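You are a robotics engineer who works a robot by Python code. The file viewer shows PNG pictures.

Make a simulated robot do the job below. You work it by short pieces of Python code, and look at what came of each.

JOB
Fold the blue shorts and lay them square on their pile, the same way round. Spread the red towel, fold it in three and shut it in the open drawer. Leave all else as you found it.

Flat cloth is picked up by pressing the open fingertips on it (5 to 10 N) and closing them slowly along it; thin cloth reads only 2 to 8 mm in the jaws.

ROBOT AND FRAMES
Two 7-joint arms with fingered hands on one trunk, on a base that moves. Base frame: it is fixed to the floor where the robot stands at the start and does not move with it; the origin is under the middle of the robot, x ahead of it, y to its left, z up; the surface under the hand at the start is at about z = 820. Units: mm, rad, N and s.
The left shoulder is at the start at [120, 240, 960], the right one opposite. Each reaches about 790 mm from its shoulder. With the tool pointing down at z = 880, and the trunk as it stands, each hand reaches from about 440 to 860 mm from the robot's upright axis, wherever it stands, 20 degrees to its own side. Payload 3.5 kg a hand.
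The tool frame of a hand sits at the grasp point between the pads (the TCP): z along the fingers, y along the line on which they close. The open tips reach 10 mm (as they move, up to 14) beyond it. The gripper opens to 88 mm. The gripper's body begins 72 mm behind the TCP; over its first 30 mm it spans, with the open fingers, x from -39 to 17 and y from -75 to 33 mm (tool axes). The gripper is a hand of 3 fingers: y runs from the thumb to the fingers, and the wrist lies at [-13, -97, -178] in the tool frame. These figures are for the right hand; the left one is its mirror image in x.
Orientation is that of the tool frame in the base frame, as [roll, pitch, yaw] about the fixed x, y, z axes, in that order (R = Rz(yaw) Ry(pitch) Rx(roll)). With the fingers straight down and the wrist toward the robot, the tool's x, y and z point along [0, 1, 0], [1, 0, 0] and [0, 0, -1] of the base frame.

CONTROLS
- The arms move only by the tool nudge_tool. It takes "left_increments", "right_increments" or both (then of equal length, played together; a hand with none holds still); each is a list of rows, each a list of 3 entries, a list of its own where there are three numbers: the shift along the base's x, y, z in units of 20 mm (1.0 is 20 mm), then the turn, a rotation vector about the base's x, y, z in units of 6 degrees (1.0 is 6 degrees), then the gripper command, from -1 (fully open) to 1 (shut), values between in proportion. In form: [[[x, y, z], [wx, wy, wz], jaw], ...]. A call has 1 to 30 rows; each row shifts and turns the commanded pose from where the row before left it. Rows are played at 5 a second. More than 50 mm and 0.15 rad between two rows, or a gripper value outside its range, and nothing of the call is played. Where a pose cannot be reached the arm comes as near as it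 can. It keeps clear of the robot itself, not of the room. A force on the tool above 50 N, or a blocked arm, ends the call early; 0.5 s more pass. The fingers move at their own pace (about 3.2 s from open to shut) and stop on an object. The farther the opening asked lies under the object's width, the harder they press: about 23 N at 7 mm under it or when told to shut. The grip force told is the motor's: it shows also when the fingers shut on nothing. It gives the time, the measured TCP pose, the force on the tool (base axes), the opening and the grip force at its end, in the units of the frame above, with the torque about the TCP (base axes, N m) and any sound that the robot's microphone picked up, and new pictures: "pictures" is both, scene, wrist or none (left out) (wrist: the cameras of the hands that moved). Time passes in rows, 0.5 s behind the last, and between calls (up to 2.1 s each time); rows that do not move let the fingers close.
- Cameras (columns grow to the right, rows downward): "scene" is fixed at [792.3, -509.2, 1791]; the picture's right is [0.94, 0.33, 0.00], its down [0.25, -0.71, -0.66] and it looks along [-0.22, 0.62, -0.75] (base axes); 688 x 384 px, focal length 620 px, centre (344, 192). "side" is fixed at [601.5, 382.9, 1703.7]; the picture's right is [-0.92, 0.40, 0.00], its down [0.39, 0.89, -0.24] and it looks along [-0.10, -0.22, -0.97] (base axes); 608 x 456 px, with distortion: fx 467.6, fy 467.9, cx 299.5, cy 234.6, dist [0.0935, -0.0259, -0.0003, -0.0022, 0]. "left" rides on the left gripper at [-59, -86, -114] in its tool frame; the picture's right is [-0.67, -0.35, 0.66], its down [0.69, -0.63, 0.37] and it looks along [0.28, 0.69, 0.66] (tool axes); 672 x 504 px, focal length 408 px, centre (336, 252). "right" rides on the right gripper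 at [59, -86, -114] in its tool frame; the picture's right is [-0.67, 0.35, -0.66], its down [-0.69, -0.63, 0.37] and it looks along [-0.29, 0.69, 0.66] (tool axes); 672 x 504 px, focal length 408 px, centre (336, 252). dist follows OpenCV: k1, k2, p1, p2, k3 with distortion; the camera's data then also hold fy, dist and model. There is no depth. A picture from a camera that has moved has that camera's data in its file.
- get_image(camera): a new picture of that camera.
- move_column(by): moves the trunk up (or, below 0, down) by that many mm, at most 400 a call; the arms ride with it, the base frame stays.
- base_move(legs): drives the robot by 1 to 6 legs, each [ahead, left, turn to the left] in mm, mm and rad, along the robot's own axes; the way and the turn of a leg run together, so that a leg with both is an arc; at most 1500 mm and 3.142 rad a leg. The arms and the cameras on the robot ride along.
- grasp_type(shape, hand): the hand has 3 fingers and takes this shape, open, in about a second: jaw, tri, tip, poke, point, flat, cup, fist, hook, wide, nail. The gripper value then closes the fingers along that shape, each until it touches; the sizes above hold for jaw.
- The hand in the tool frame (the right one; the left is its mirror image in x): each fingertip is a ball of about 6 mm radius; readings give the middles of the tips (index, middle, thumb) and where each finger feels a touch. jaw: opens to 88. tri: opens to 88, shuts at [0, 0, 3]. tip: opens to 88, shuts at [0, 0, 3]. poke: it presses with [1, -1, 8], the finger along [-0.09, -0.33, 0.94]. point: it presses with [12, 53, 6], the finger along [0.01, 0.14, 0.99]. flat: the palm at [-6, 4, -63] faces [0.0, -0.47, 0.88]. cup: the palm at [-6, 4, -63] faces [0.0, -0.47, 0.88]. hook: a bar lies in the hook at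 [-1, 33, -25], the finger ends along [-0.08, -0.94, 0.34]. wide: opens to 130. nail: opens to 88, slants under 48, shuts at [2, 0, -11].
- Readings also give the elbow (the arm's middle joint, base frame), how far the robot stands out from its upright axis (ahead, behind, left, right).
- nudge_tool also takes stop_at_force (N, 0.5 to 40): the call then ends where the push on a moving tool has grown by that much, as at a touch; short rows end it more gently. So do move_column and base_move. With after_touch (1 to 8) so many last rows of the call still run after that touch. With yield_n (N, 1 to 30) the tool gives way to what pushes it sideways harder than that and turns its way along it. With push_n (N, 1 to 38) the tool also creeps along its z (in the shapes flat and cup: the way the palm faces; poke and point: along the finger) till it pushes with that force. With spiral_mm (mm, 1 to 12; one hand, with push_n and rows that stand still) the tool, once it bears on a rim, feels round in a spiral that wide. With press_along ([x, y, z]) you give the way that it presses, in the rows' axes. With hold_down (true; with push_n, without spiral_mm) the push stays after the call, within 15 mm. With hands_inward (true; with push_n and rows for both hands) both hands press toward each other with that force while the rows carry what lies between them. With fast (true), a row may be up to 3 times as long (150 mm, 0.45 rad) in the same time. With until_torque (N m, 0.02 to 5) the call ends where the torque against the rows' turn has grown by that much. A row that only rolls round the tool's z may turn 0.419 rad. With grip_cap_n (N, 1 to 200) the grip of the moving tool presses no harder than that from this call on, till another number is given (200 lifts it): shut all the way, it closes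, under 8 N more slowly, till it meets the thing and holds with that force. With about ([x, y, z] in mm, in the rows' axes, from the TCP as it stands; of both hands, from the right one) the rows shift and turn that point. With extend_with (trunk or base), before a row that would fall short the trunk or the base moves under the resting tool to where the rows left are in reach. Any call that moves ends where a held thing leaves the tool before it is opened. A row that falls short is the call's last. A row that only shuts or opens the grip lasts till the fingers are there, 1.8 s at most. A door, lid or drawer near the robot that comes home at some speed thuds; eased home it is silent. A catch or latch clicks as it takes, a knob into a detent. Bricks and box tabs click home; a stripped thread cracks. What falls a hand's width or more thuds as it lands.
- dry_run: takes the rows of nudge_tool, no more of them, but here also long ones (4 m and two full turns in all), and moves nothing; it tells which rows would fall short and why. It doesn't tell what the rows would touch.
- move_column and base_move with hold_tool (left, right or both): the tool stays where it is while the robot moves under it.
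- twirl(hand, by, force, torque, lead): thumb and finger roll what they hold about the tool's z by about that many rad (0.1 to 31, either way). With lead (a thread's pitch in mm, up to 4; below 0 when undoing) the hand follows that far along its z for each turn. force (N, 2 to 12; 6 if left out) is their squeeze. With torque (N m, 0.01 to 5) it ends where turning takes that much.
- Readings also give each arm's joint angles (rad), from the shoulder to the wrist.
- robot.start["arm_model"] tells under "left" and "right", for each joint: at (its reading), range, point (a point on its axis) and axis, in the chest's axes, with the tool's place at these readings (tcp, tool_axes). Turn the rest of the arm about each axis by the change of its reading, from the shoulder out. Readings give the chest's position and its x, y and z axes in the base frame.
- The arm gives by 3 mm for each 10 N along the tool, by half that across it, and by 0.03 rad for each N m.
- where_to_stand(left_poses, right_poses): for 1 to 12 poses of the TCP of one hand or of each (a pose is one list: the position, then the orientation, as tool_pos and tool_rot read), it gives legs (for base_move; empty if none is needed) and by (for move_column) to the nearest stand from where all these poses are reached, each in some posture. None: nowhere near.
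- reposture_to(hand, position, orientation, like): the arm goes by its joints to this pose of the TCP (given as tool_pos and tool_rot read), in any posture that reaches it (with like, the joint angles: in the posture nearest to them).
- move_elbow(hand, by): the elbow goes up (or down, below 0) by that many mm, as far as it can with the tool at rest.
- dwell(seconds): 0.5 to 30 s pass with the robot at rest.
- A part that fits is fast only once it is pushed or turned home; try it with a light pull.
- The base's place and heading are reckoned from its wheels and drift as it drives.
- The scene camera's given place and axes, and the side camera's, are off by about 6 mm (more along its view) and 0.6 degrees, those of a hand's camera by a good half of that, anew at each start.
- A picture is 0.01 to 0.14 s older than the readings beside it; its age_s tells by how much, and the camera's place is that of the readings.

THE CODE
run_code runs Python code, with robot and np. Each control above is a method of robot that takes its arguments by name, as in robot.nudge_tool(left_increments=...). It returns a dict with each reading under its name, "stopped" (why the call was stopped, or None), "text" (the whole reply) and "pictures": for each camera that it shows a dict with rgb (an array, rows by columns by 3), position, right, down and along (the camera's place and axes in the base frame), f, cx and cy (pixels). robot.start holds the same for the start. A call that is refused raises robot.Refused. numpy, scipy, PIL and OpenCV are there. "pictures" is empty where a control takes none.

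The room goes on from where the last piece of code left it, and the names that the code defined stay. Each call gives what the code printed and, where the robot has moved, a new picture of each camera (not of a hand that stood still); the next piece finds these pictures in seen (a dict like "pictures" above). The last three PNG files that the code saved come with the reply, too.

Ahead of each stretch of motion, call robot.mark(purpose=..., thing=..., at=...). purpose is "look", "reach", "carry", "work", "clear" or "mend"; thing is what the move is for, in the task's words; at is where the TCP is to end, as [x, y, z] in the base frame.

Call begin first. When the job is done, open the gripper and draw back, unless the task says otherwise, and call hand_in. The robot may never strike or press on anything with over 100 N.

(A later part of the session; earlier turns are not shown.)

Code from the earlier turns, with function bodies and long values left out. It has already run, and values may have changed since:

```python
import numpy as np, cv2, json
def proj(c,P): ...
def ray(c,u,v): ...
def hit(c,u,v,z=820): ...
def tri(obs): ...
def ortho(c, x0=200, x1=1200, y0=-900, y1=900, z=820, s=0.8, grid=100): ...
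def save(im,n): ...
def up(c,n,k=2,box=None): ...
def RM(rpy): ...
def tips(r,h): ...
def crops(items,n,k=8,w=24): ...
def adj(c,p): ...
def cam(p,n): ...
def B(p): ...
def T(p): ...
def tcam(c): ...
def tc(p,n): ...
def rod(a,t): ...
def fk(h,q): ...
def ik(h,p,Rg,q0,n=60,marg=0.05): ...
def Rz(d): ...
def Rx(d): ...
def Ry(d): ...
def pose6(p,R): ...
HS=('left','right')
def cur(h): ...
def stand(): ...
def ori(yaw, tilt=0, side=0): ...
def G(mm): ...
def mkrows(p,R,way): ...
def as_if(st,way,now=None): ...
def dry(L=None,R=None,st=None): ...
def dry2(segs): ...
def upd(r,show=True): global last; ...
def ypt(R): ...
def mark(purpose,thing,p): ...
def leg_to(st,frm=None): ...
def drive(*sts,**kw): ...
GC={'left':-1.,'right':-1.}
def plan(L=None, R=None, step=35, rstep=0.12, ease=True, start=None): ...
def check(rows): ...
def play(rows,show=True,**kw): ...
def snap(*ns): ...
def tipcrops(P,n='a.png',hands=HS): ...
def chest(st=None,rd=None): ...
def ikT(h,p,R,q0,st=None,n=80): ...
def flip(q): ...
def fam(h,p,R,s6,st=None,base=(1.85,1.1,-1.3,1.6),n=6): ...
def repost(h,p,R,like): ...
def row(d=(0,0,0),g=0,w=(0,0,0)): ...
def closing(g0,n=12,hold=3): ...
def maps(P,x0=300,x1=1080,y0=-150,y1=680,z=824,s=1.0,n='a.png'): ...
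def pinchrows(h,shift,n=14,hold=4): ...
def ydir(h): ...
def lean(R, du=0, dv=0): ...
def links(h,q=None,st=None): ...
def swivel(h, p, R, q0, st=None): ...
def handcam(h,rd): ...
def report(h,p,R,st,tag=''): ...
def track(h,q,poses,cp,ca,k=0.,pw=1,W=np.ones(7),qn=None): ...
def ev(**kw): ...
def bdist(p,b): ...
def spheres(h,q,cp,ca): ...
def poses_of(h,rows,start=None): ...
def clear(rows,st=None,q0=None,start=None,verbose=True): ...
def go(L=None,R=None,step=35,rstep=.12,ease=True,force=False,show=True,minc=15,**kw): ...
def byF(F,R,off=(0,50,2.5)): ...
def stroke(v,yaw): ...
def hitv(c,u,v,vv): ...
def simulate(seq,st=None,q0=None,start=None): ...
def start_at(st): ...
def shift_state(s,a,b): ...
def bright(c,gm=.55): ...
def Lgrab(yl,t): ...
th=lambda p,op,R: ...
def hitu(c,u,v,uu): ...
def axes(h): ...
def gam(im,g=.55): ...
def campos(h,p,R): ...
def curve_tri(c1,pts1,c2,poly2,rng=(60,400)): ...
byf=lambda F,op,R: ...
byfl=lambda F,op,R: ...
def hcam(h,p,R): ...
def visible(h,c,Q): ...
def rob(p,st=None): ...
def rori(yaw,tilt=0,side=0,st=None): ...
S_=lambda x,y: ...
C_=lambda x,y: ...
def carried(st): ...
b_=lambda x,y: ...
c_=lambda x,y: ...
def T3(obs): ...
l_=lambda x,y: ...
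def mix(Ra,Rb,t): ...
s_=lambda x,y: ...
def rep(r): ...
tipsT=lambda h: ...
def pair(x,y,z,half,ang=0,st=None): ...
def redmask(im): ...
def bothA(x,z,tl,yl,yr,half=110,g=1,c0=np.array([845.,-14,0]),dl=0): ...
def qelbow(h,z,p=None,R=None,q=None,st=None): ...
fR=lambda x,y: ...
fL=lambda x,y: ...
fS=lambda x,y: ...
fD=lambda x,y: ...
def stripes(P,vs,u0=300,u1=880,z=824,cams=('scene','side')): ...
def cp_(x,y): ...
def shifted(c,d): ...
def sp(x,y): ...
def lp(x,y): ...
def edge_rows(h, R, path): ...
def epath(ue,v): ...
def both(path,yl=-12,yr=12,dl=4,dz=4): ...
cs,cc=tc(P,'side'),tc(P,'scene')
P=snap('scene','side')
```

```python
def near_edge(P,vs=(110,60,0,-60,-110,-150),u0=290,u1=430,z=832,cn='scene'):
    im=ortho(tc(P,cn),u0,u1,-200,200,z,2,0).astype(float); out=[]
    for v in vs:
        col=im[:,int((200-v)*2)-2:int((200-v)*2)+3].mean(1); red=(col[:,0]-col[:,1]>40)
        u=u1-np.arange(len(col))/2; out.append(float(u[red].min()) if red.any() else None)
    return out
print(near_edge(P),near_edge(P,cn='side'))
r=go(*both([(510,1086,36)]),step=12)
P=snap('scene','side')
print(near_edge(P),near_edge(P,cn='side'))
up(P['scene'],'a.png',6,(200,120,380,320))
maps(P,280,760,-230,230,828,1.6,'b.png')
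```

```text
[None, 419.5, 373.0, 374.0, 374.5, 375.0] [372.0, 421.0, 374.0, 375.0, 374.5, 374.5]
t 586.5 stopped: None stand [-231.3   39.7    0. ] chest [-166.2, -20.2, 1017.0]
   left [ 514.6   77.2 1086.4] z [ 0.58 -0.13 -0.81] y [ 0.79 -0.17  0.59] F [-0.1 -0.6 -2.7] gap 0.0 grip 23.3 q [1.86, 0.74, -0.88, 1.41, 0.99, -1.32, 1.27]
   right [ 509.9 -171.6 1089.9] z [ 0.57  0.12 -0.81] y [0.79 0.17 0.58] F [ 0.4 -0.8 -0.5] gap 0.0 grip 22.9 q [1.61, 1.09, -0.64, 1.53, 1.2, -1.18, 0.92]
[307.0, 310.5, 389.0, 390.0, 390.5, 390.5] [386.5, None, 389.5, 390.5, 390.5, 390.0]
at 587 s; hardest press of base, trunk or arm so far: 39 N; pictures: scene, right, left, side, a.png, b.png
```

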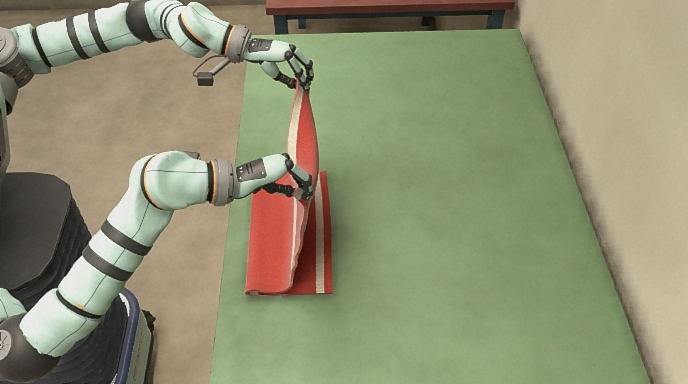

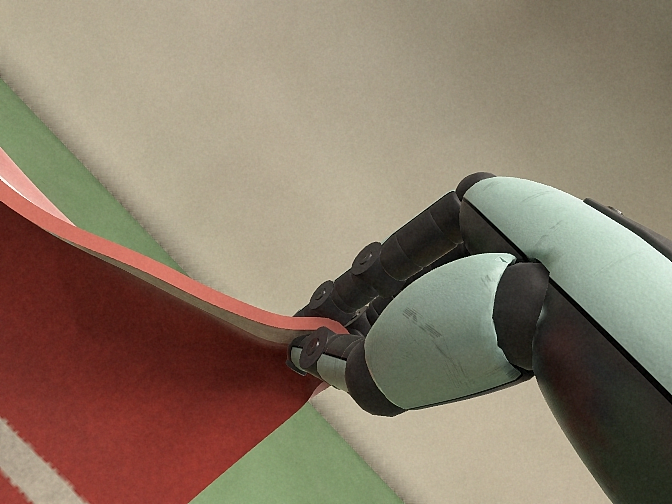

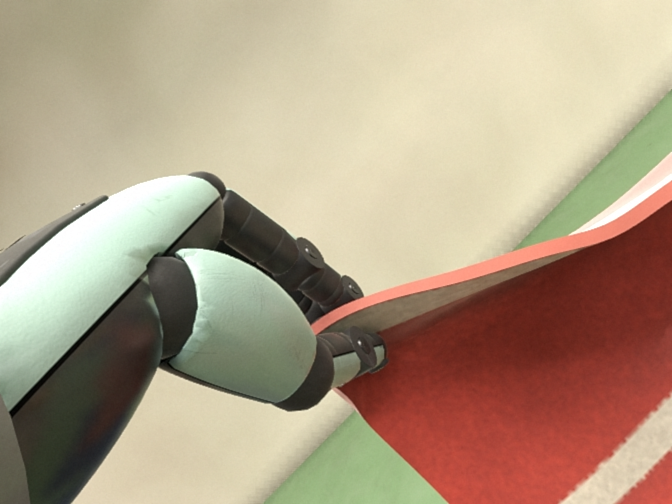

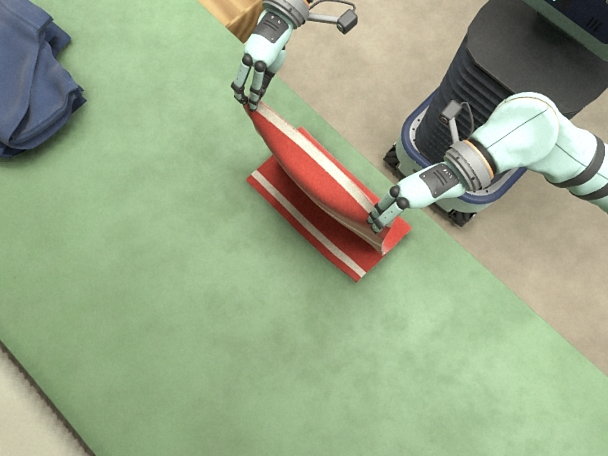

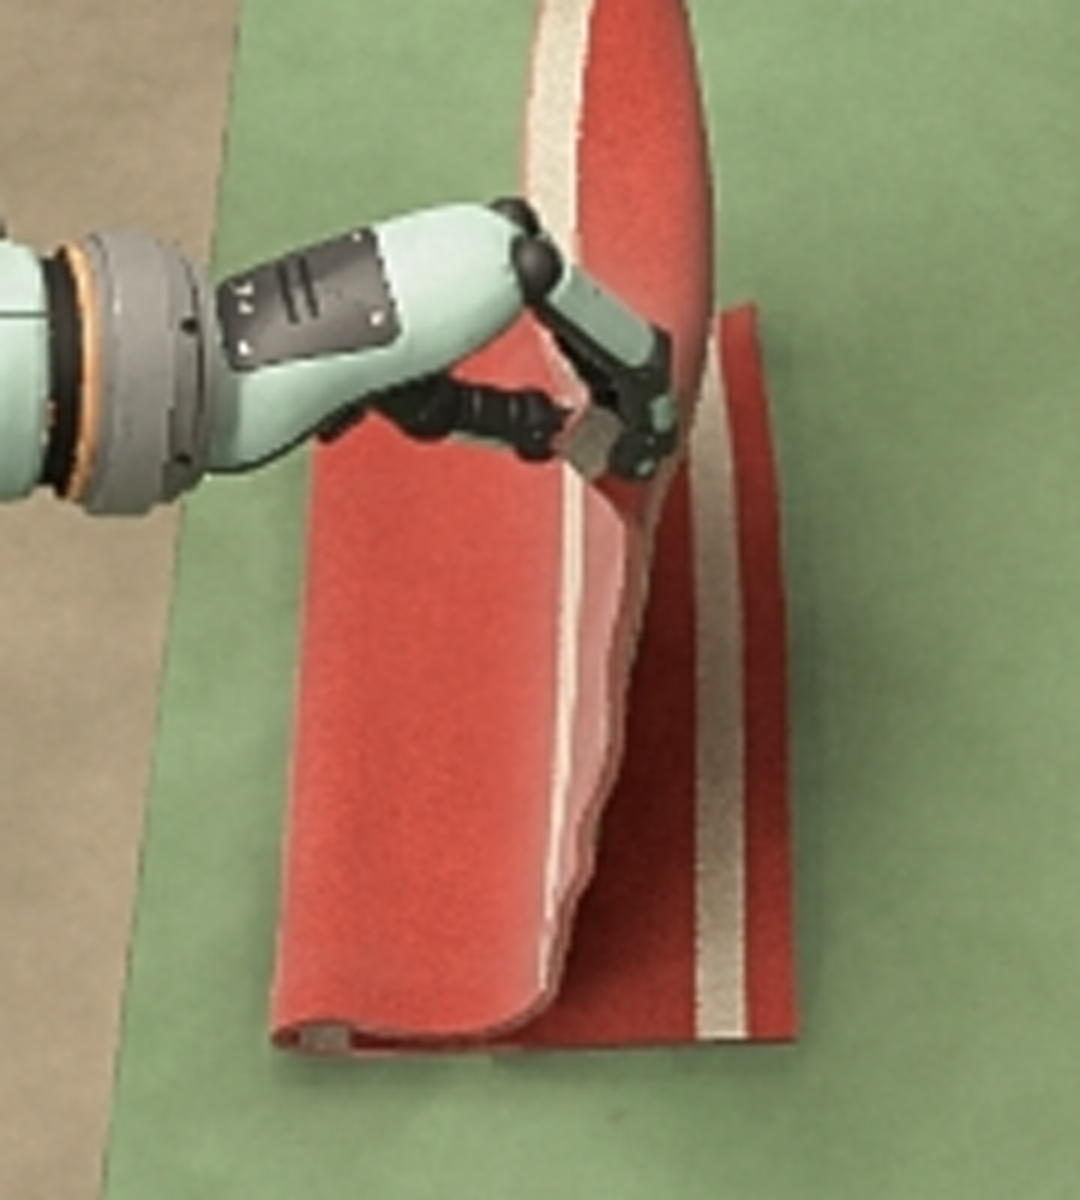

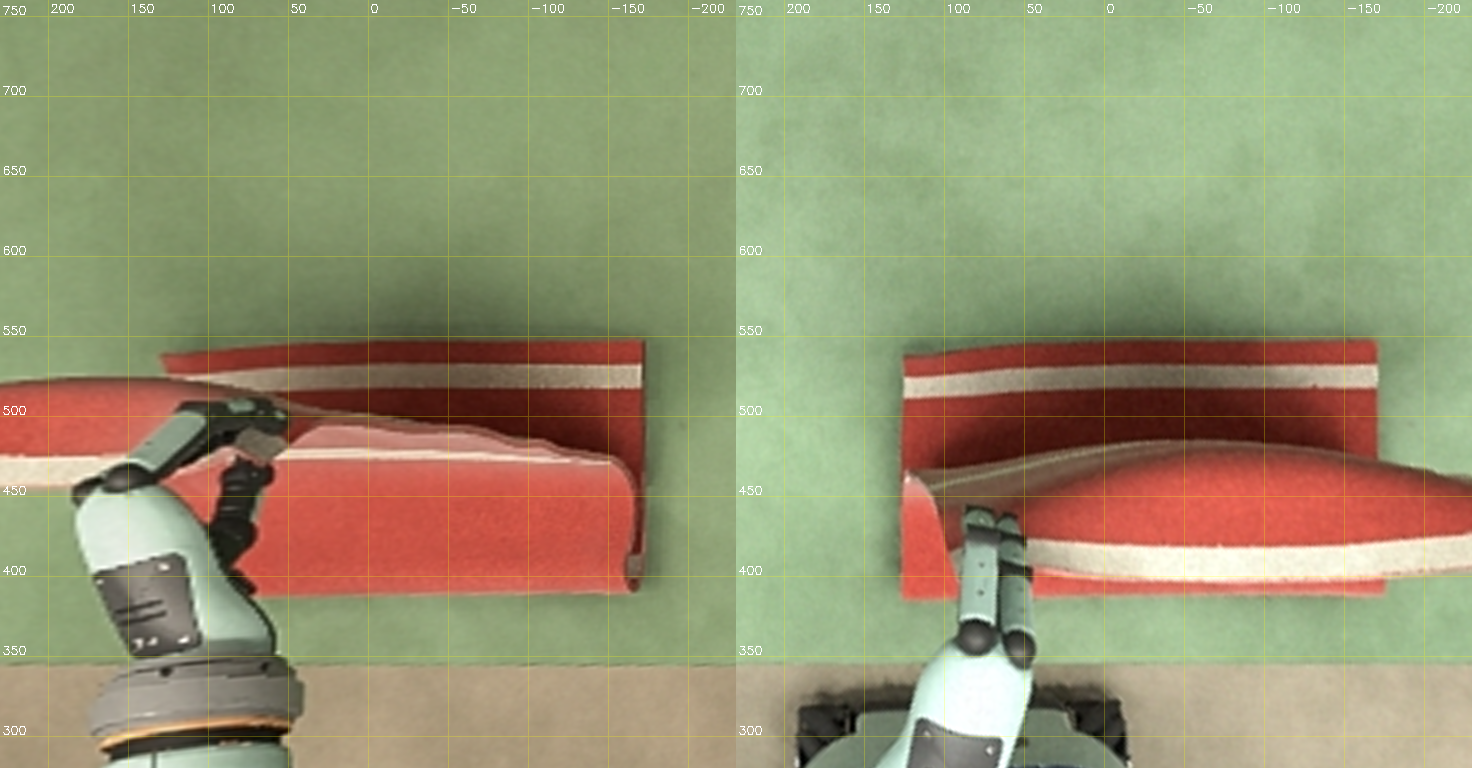

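```python
r=go(*both([(528,1040,36),(582,978,36),(622,925,37),(632,866,37)],dz=2),step=20,rstep=.08,show=False)
P=snap('scene','side')
print(near_edge(P),near_edge(P,cn='side'))
tl,tr=tipsT('left')[2],tipsT('right')[2]
Ra,Rb=cur('left')[1],cur('right')[1]
Rc,Rd=ori(-12,30),ori(12,30)
L=[(th(tl+[-3,0,0],16,Ra),Ra,G(20)),(th(tl+[-30,2,2],40,Ra),Ra,G(40)),(th([500,82,868],60,Rc),Rc,G(60)),(th([440,84,850],60,Rc),Rc,G(60))]
R=[(th(tr+[-3,0,0],16,Rb),Rb,G(20)),(th(tr+[-30,0,2],40,Rb),Rb,G(40)),(th([495,-164,868],60,Rd),Rd,G(60)),(th([435,-162,851],60,Rd),Rd,G(60))]
def release_rows(L,R,step=20,rstep=.09):
    r0=plan(L[:1],R[:1],step=4,ease=False)
    s1={'left':(np.array(L[0][0]),L[0][1]),'right':(np.array(R[0][0]),R[0][1])}
    g0=dict(GC); GC.update(left=L[0][2],right=R[0][2]); r1=plan(L[1:],R[1:],step=step,rstep=rstep,start=s1); GC.update(g0)
    return {h:r0[h]+r1[h] for h in HS}
rows=release_rows(L,R); print(check(rows)); c,_=clear(rows)
mark('reach','red towel',[465,-40,852])
if c>15: r=play(rows)
P=snap('scene','side','left','right')
print(near_edge(P),near_edge(P,cn='side'))
up(P['scene'],'a.png',5,(200,120,460,320))
maps(P,280,760,-230,230,828,1.6,'b.png')
save(np.hstack([ortho(tc(P,'left'),360,540,-20,160,829,3,50),ortho(tc(P,'right'),360,540,-240,-60,829,3,50)]),'c.png')
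```

```text
[388.5, 388.0, 389.0, 390.0, None, None] [None, 388.0, 389.5, 390.5, 390.5, 390.0]
(True, 'every row is in reach')
  clr left (62, 'cam', 'table', 0) elbow end [169. 374. 920.] q [1.4, 0.69, -0.89, 1.69, 0.65, -1.34, 1.46] margin 0.48 err 0
  clr right (63, 'elbow', 'drawer', 12) elbow end [  97. -398.  909.] q [1.1, 1.01, -0.58, 1.83, 0.79, -1.09, 1.12] margin 0.69 err 0
t 595.4 stopped: None stand [-231.3   39.7    0. ] chest [-166.5, -20.2, 1017.4]
   left [469.2  77.8 870.7] z [ 0.5  -0.1  -0.86] y [ 0.84 -0.18  0.51] F [ 1.3 -0.4  0.5] gap 59.8 grip 0.1 q [1.42, 0.71, -0.94, 1.7, 0.64, -1.33, 1.5]
   right [ 463.7 -155.1  872. ] z [ 0.49  0.11 -0.87] y [0.85 0.17 0.5 ] F [ 1.3  0.1 -1.2] gap 59.8 grip 0.1 q [1.09, 1.01, -0.58, 1.83, 0.78, -1.09, 1.13]
[389.0, 388.0, 389.0, None, 326.0, 390.5] [410.5, 387.5, 389.5, 390.5, 390.5, 390.0]
at 595 s; hardest press of base, trunk or arm so far: 39 N; pictures: scene, right, left, side, a.png, b.png, c.png
```

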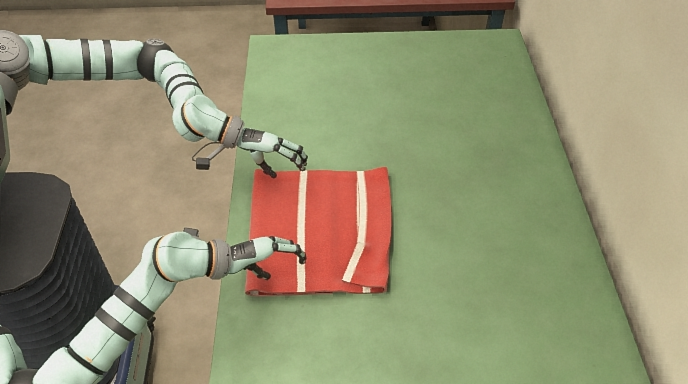

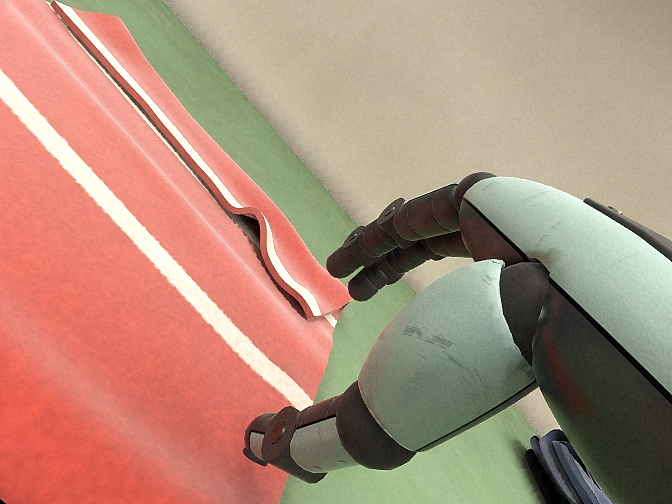

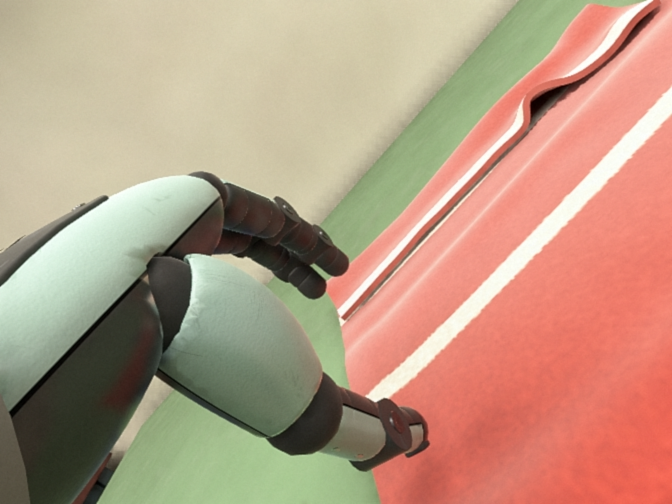

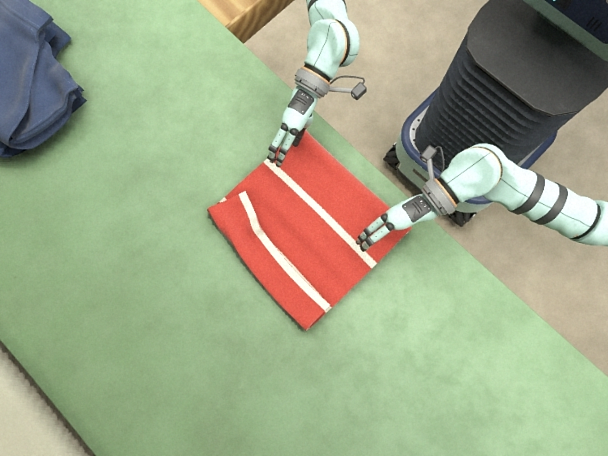

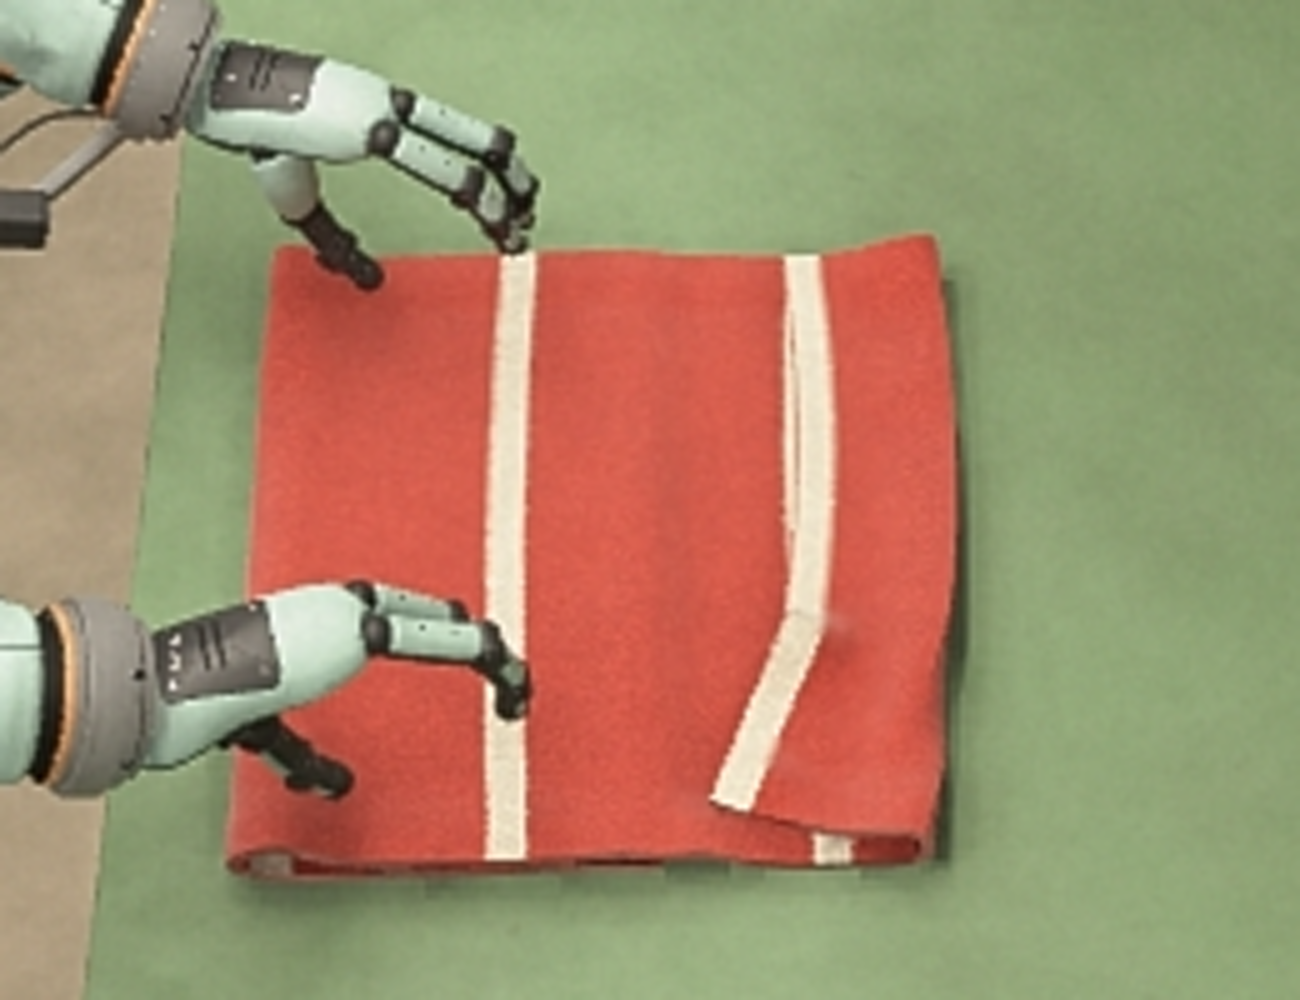

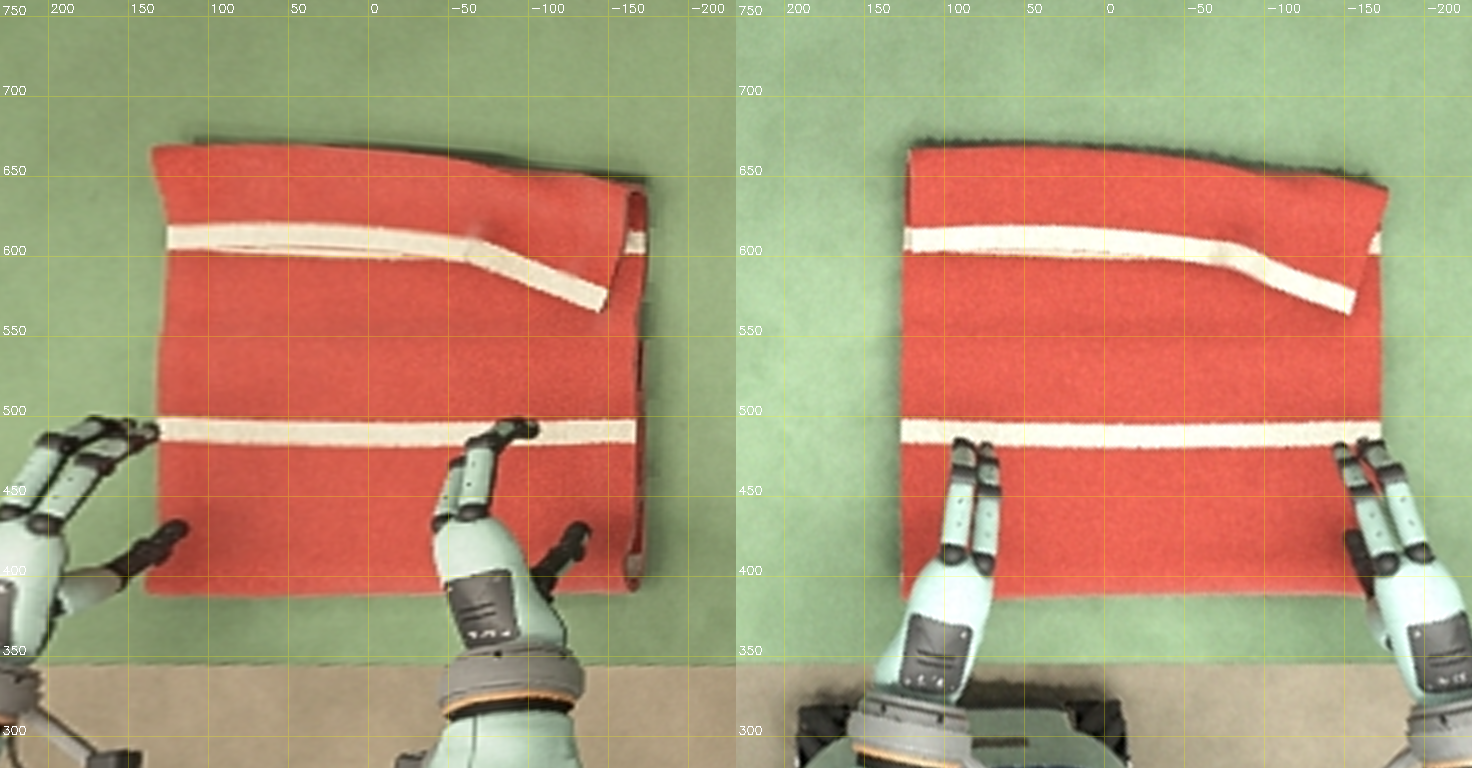

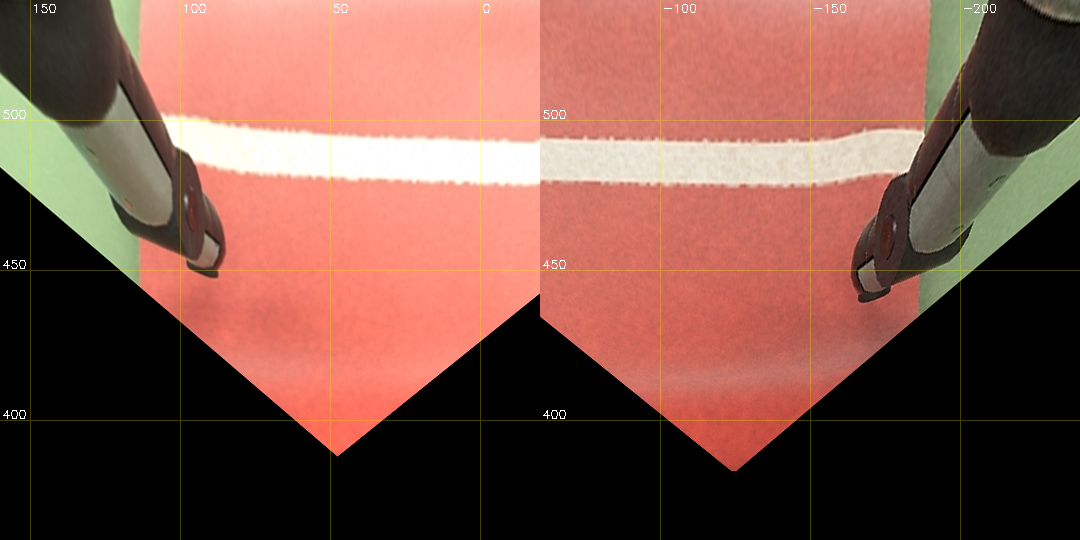

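```python
Ra,Rb=ori(-12,30),ori(12,30)
r=go([(th([434,86,836],60,Ra),Ra,G(60))],[(th([429,-162,838],60,Rb),Rb,G(60))],step=10,rstep=.08,show=False)
mark('work','red towel',[382,-40,852])
w=np.r_[.5,np.ones(6),.5]; w/=w.sum()
rows={h:[row(g=G(60))]*3+[row(np.array([-78,0,0])*k,G(60)) for k in w] for h in HS}
r=play(rows,push_n=4,press_along=[0,0,-1])
print(tipsT('left')[2],tipsT('right')[2])
Rg,Rh=ori(-14,33),ori(14,33)
mark('reach','red towel',[340,-40,838])
L=[(th([354,86,853],60,Ra),Ra,G(60)),(th([308,88,848],60,Rg),Rg,G(60)),(th([294,88,818],60,Rg),Rg,G(60))]
R=[(th([349,-163,854],60,Rb),Rb,G(60)),(th([303,-165,848],60,Rh),Rh,G(60)),(th([289,-165,818],60,Rh),Rh,G(60))]
r=go(L,R,step=14,rstep=.08)
P=snap('scene','side','left','right')
maps(P,280,760,-230,230,828,1.6,'a.png')
up(P['scene'],'b.png',6,(170,140,380,325))
print(tipsT('left'),tipsT('right'))
```

```text
t 599.4 stopped: None stand [-231.3   39.7    0. ] chest [-167.6, -20.5, 1017.6]
   left [385.3  80.5 850.5] z [ 0.49 -0.1  -0.87] y [ 0.85 -0.18  0.5 ] F [ 1.7 -0.4  7. ] gap 61.6 grip 0.1 q [1.26, 0.73, -0.89, 2.03, 0.64, -1.61, 1.65]
   right [ 379.6 -155.8  853.3] z [ 0.49  0.1  -0.87] y [0.85 0.19 0.5 ] F [3.6 0.2 6.7] gap 61.2 grip 0.1 q [0.87, 1.1, -0.5, 2.17, 0.72, -1.22, 1.29]
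[354.88812891  86.76620247 829.82811818] [ 351.33261773 -162.4657276   833.47229207]
t 602.4 stopped: None stand [-231.3   39.7    0. ] chest [-166.7, -20.3, 1016.8]
   left [321.3  80.6 837.3] z [ 0.53 -0.13 -0.84] y [ 0.82 -0.2   0.54] F [ 0.9 -1.8 -1.2] gap 58.5 grip 0.0 q [1.13, 0.74, -0.93, 2.26, 0.53, -1.74, 1.74]
   right [ 317.5 -158.7  837.6] z [ 0.53  0.13 -0.84] y [0.81 0.21 0.54] F [1.3 0.9 1.5] gap 59.7 grip 0.1 q [0.62, 1.15, -0.41, 2.39, 0.55, -1.19, 1.37]
[[351.64130292  68.11002916 854.43112415]
 [354.58294008  81.90827539 854.27246792]
 [292.18816708  87.9164183  816.07070721]] [[ 347.4377159  -145.02314551  854.01254761]
 [ 350.6980625  -159.77370016  853.78610232]
 [ 287.49506935 -166.12562449  816.51768789]]
at 602 s; hardest press of base, trunk or arm so far: 39 N; pictures: scene, right, left, side, a.png, b.png
```

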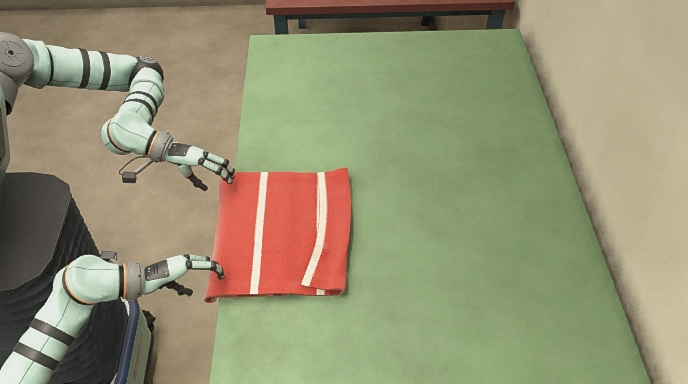

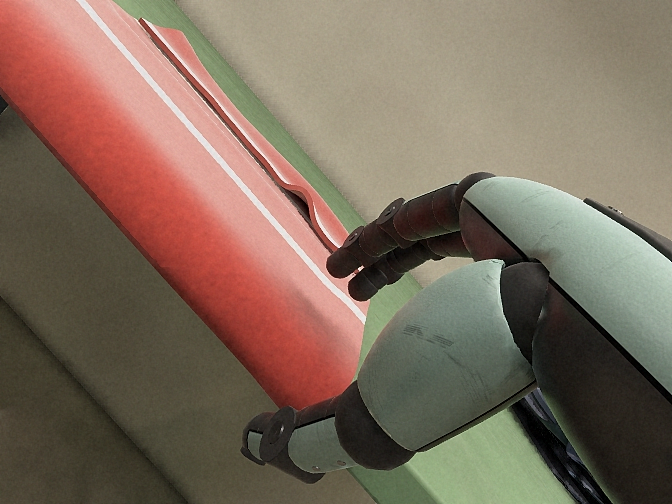

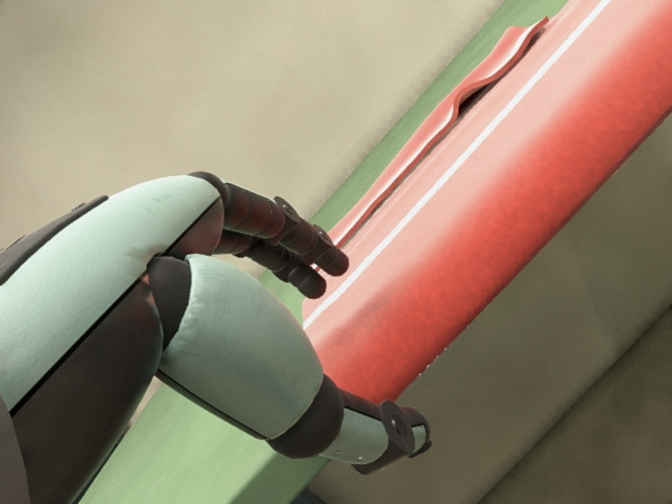

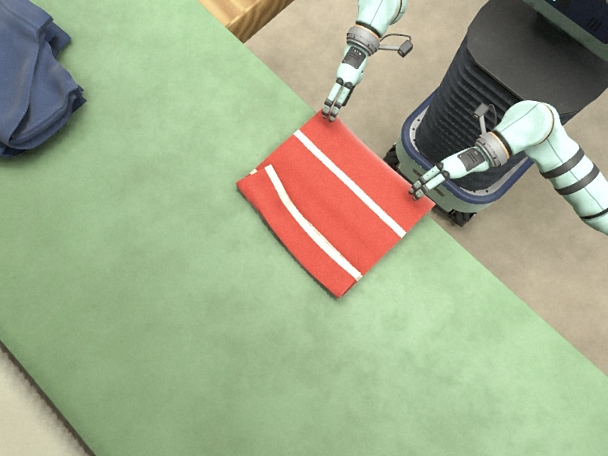

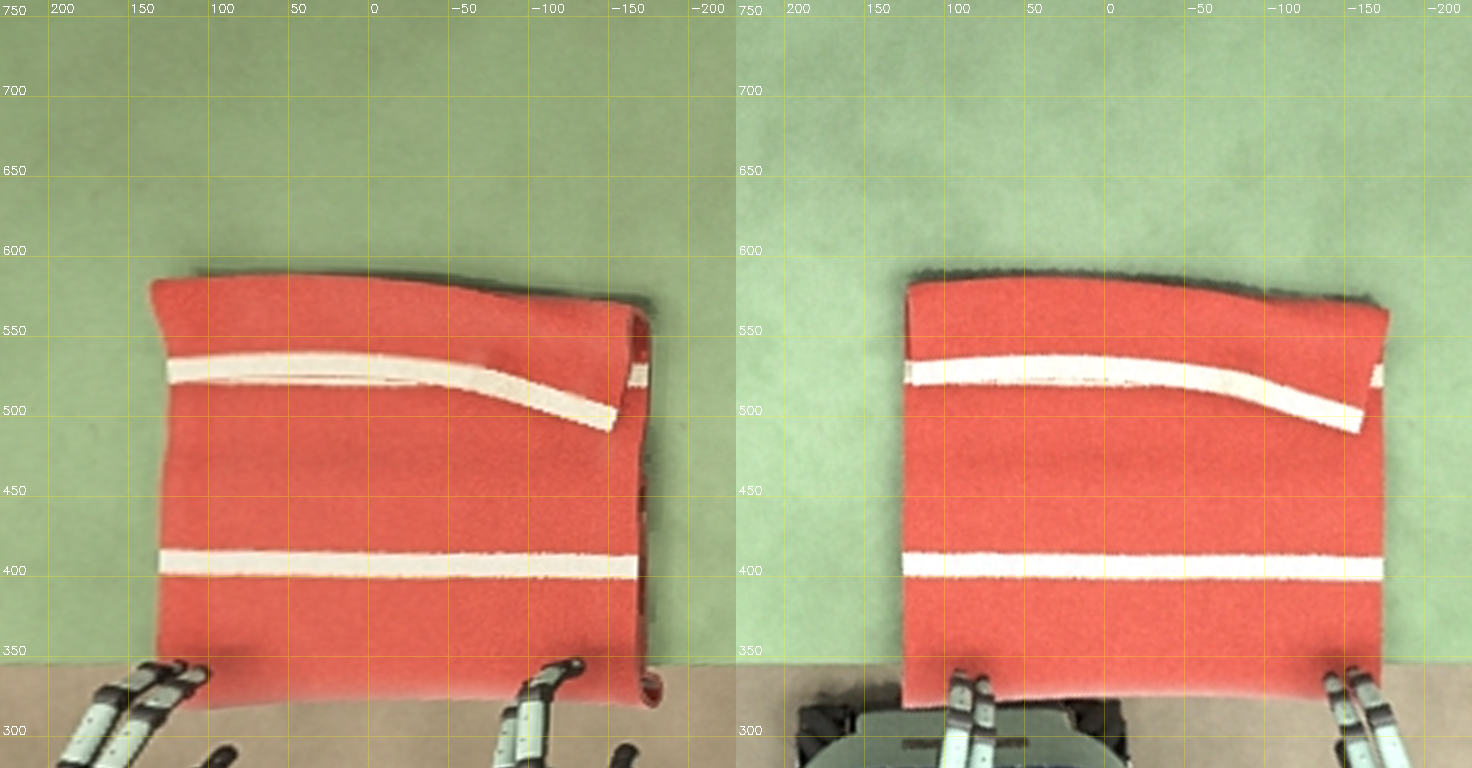

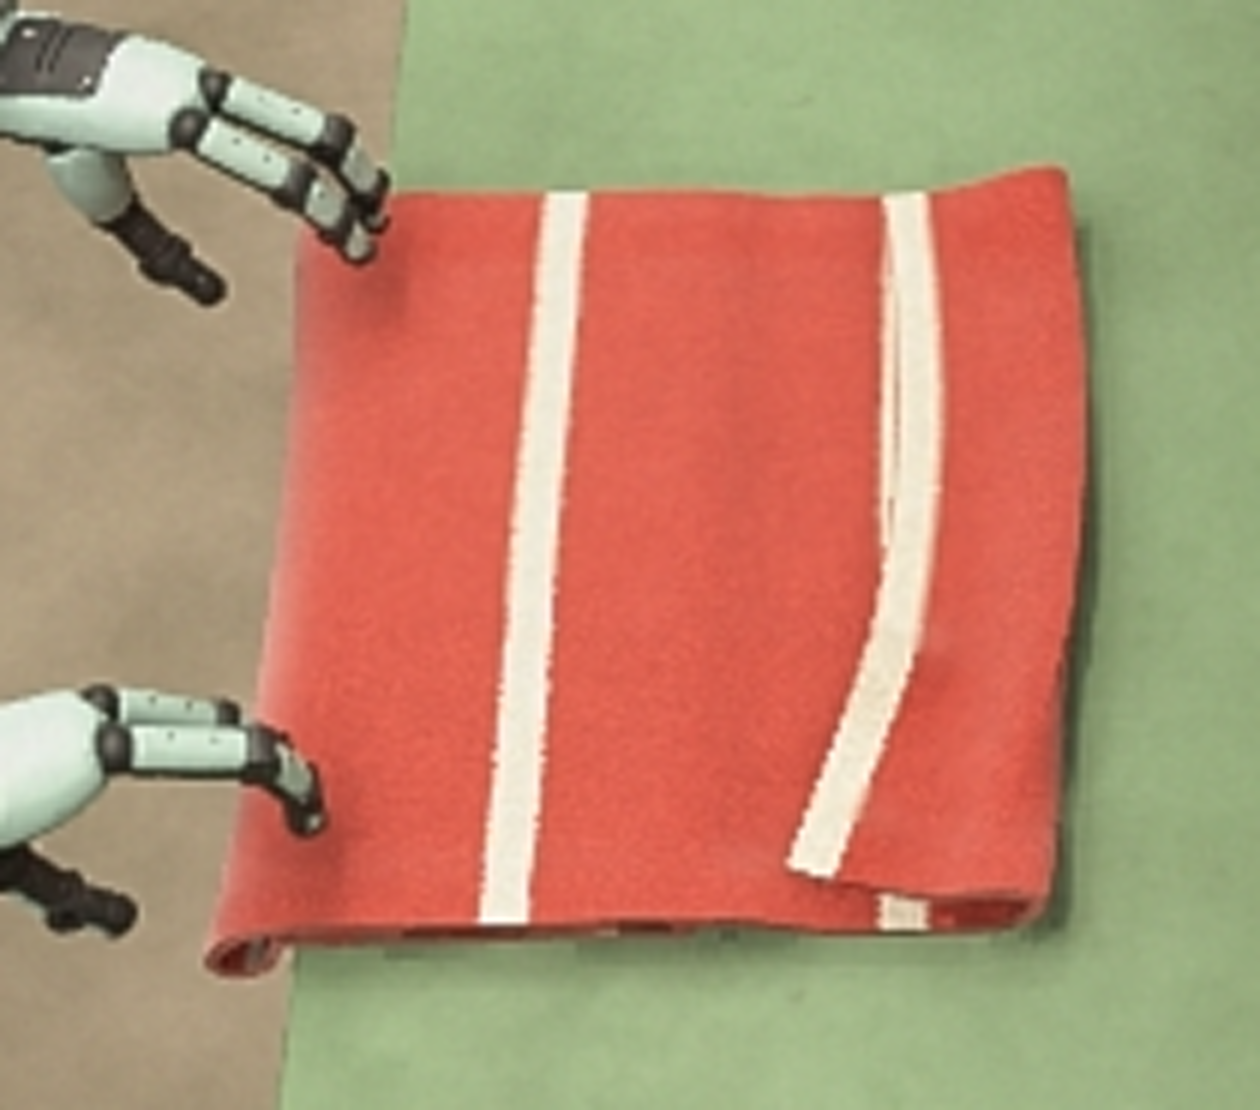

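```python
cl,cr=tc(P,'left'),tc(P,'right')
for nm,c,pts in (('L',cl,[(395,398),(420,374),(480,313)]),('R',cr,[(275,402),(240,360),(180,296)])):
    for p in pts:
        o,d=ray(c,*p); print(nm,p,[(o+d*(u-o[0])/d[0]).round() for u in (310,320,330)])
cc=tc(P,'scene')
for p in [(205,962),(240,977),(275,960)]:
    o,d=ray(cc,170+p[0]/6-.42,140+p[1]/6-.42); print(p,(o+d*(-173-o[1])/d[1]).round())
# slab lower front edge
for nm,c,p in (('L',cl,(320,456)),('R',cr,(352,470)),('R',cr,(378,502))):
    print(nm,hit(c,*p,790).round())
```

```text
L (395, 398) [array([310.,  88., 811.]), array([320.,  90., 805.]), array([330.,  93., 800.])]
L (420, 374) [array([310.,  76., 810.]), array([320.,  77., 804.]), array([330.,  78., 799.])]
L (480, 313) [array([310.,  45., 809.]), array([320.,  45., 803.]), array([330.,  44., 798.])]
R (275, 402) [array([ 310., -168.,  807.]), array([ 320., -170.,  801.]), array([ 330., -172.,  795.])]
R (240, 360) [array([ 310., -147.,  808.]), array([ 320., -148.,  802.]), array([ 330., -149.,  796.])]
R (180, 296) [array([ 310., -115.,  807.]), array([ 320., -114.,  802.]), array([ 330., -113.,  796.])]
(205, 962) [ 316. -173.  819.]
(240, 977) [ 325. -173.  810.]
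(275, 960) [ 337. -173.  819.]
L [362. 147. 790.]
R [ 348. -226.  790.]
R [ 346. -245.  790.]
at 602 s; hardest press of base, trunk or arm so far: 39 N; pictures: none, as the robot has not moved
```

```python
def epath(ue,v,zl=791):
    p=[([ue-49,v,808],66),([ue-45,v,798],72),([ue-37,v,zl+1],78),([ue-25,v,zl],80),([ue-14,v,zl+.5],80),([ue-10,v,zl+5],76),([ue-9,v,803],70),([ue-9,v,810],64),([ue-9,v,816],58),([ue-9,v,821],52),([ue-8,v,825],46),([ue-8,v,828],40)]
    p+=[([ue-8,v,min(832,829+i)],o) for i,o in enumerate((34,28,22,16,10,4,0,0,0))]
    return p
rows={'left':edge_rows('left',Rg,epath(345,88,793)),'right':edge_rows('right',Rh,epath(340,-165,791))}
print(check(rows)); c,_=clear(rows)
r=play(rows)
P=snap('scene','side','left','right')
up(P['left'],'b.png',3,(230,200,600,504)); up(P['right'],'c.png',3,(70,200,440,504)); up(P['scene'],'a.png',6,(170,140,380,325))
print(tipsT('left'),tipsT('right'))
```

```text
(True, 'every row is in reach')
  clr left (72, 'cuff', 'table', 4) elbow end [123. 417. 867.] q [1.14, 0.76, -0.9, 2.2, 0.53, -1.65, 1.68] margin 0.28 err 0
  clr right (17, 'elbow', 'drawer', 4) elbow end [   3. -449.  882.] q [0.66, 1.14, -0.42, 2.31, 0.57, -1.14, 1.32] margin 0.15 err 0
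t 607.2 stopped: None stand [-231.3   39.7    0. ] chest [-166.9, -20.4, 1017.3]
   left [341.8  86.9 839.1] z [ 0.53 -0.13 -0.84] y [ 0.82 -0.2   0.54] F [ 1.9 -1.7 -0.3] gap 3.4 grip 22.7 q [1.16, 0.78, -0.93, 2.21, 0.53, -1.65, 1.72]
   right [ 336.3 -163.5  839.2] z [ 0.53  0.13 -0.84] y [0.81 0.21 0.54] F [ 2.2 -1.9  0.4] gap 4.3 grip 23.2 q [0.66, 1.15, -0.42, 2.32, 0.57, -1.14, 1.34]
[[346.34173844  79.7080784  839.58834285]
 [351.0119248   94.00250743 840.51498085]
 [334.28652833  89.62372481 831.92793389]] [[ 342.77514468 -155.6976308   840.54247456]
 [ 344.1780276  -169.77998537  840.08508057]
 [ 331.95337697 -164.09595186  834.34751314]]
at 607 s; hardest press of base, trunk or arm so far: 39 N; pictures: scene, right, left, side, b.png, c.png, a.png
```

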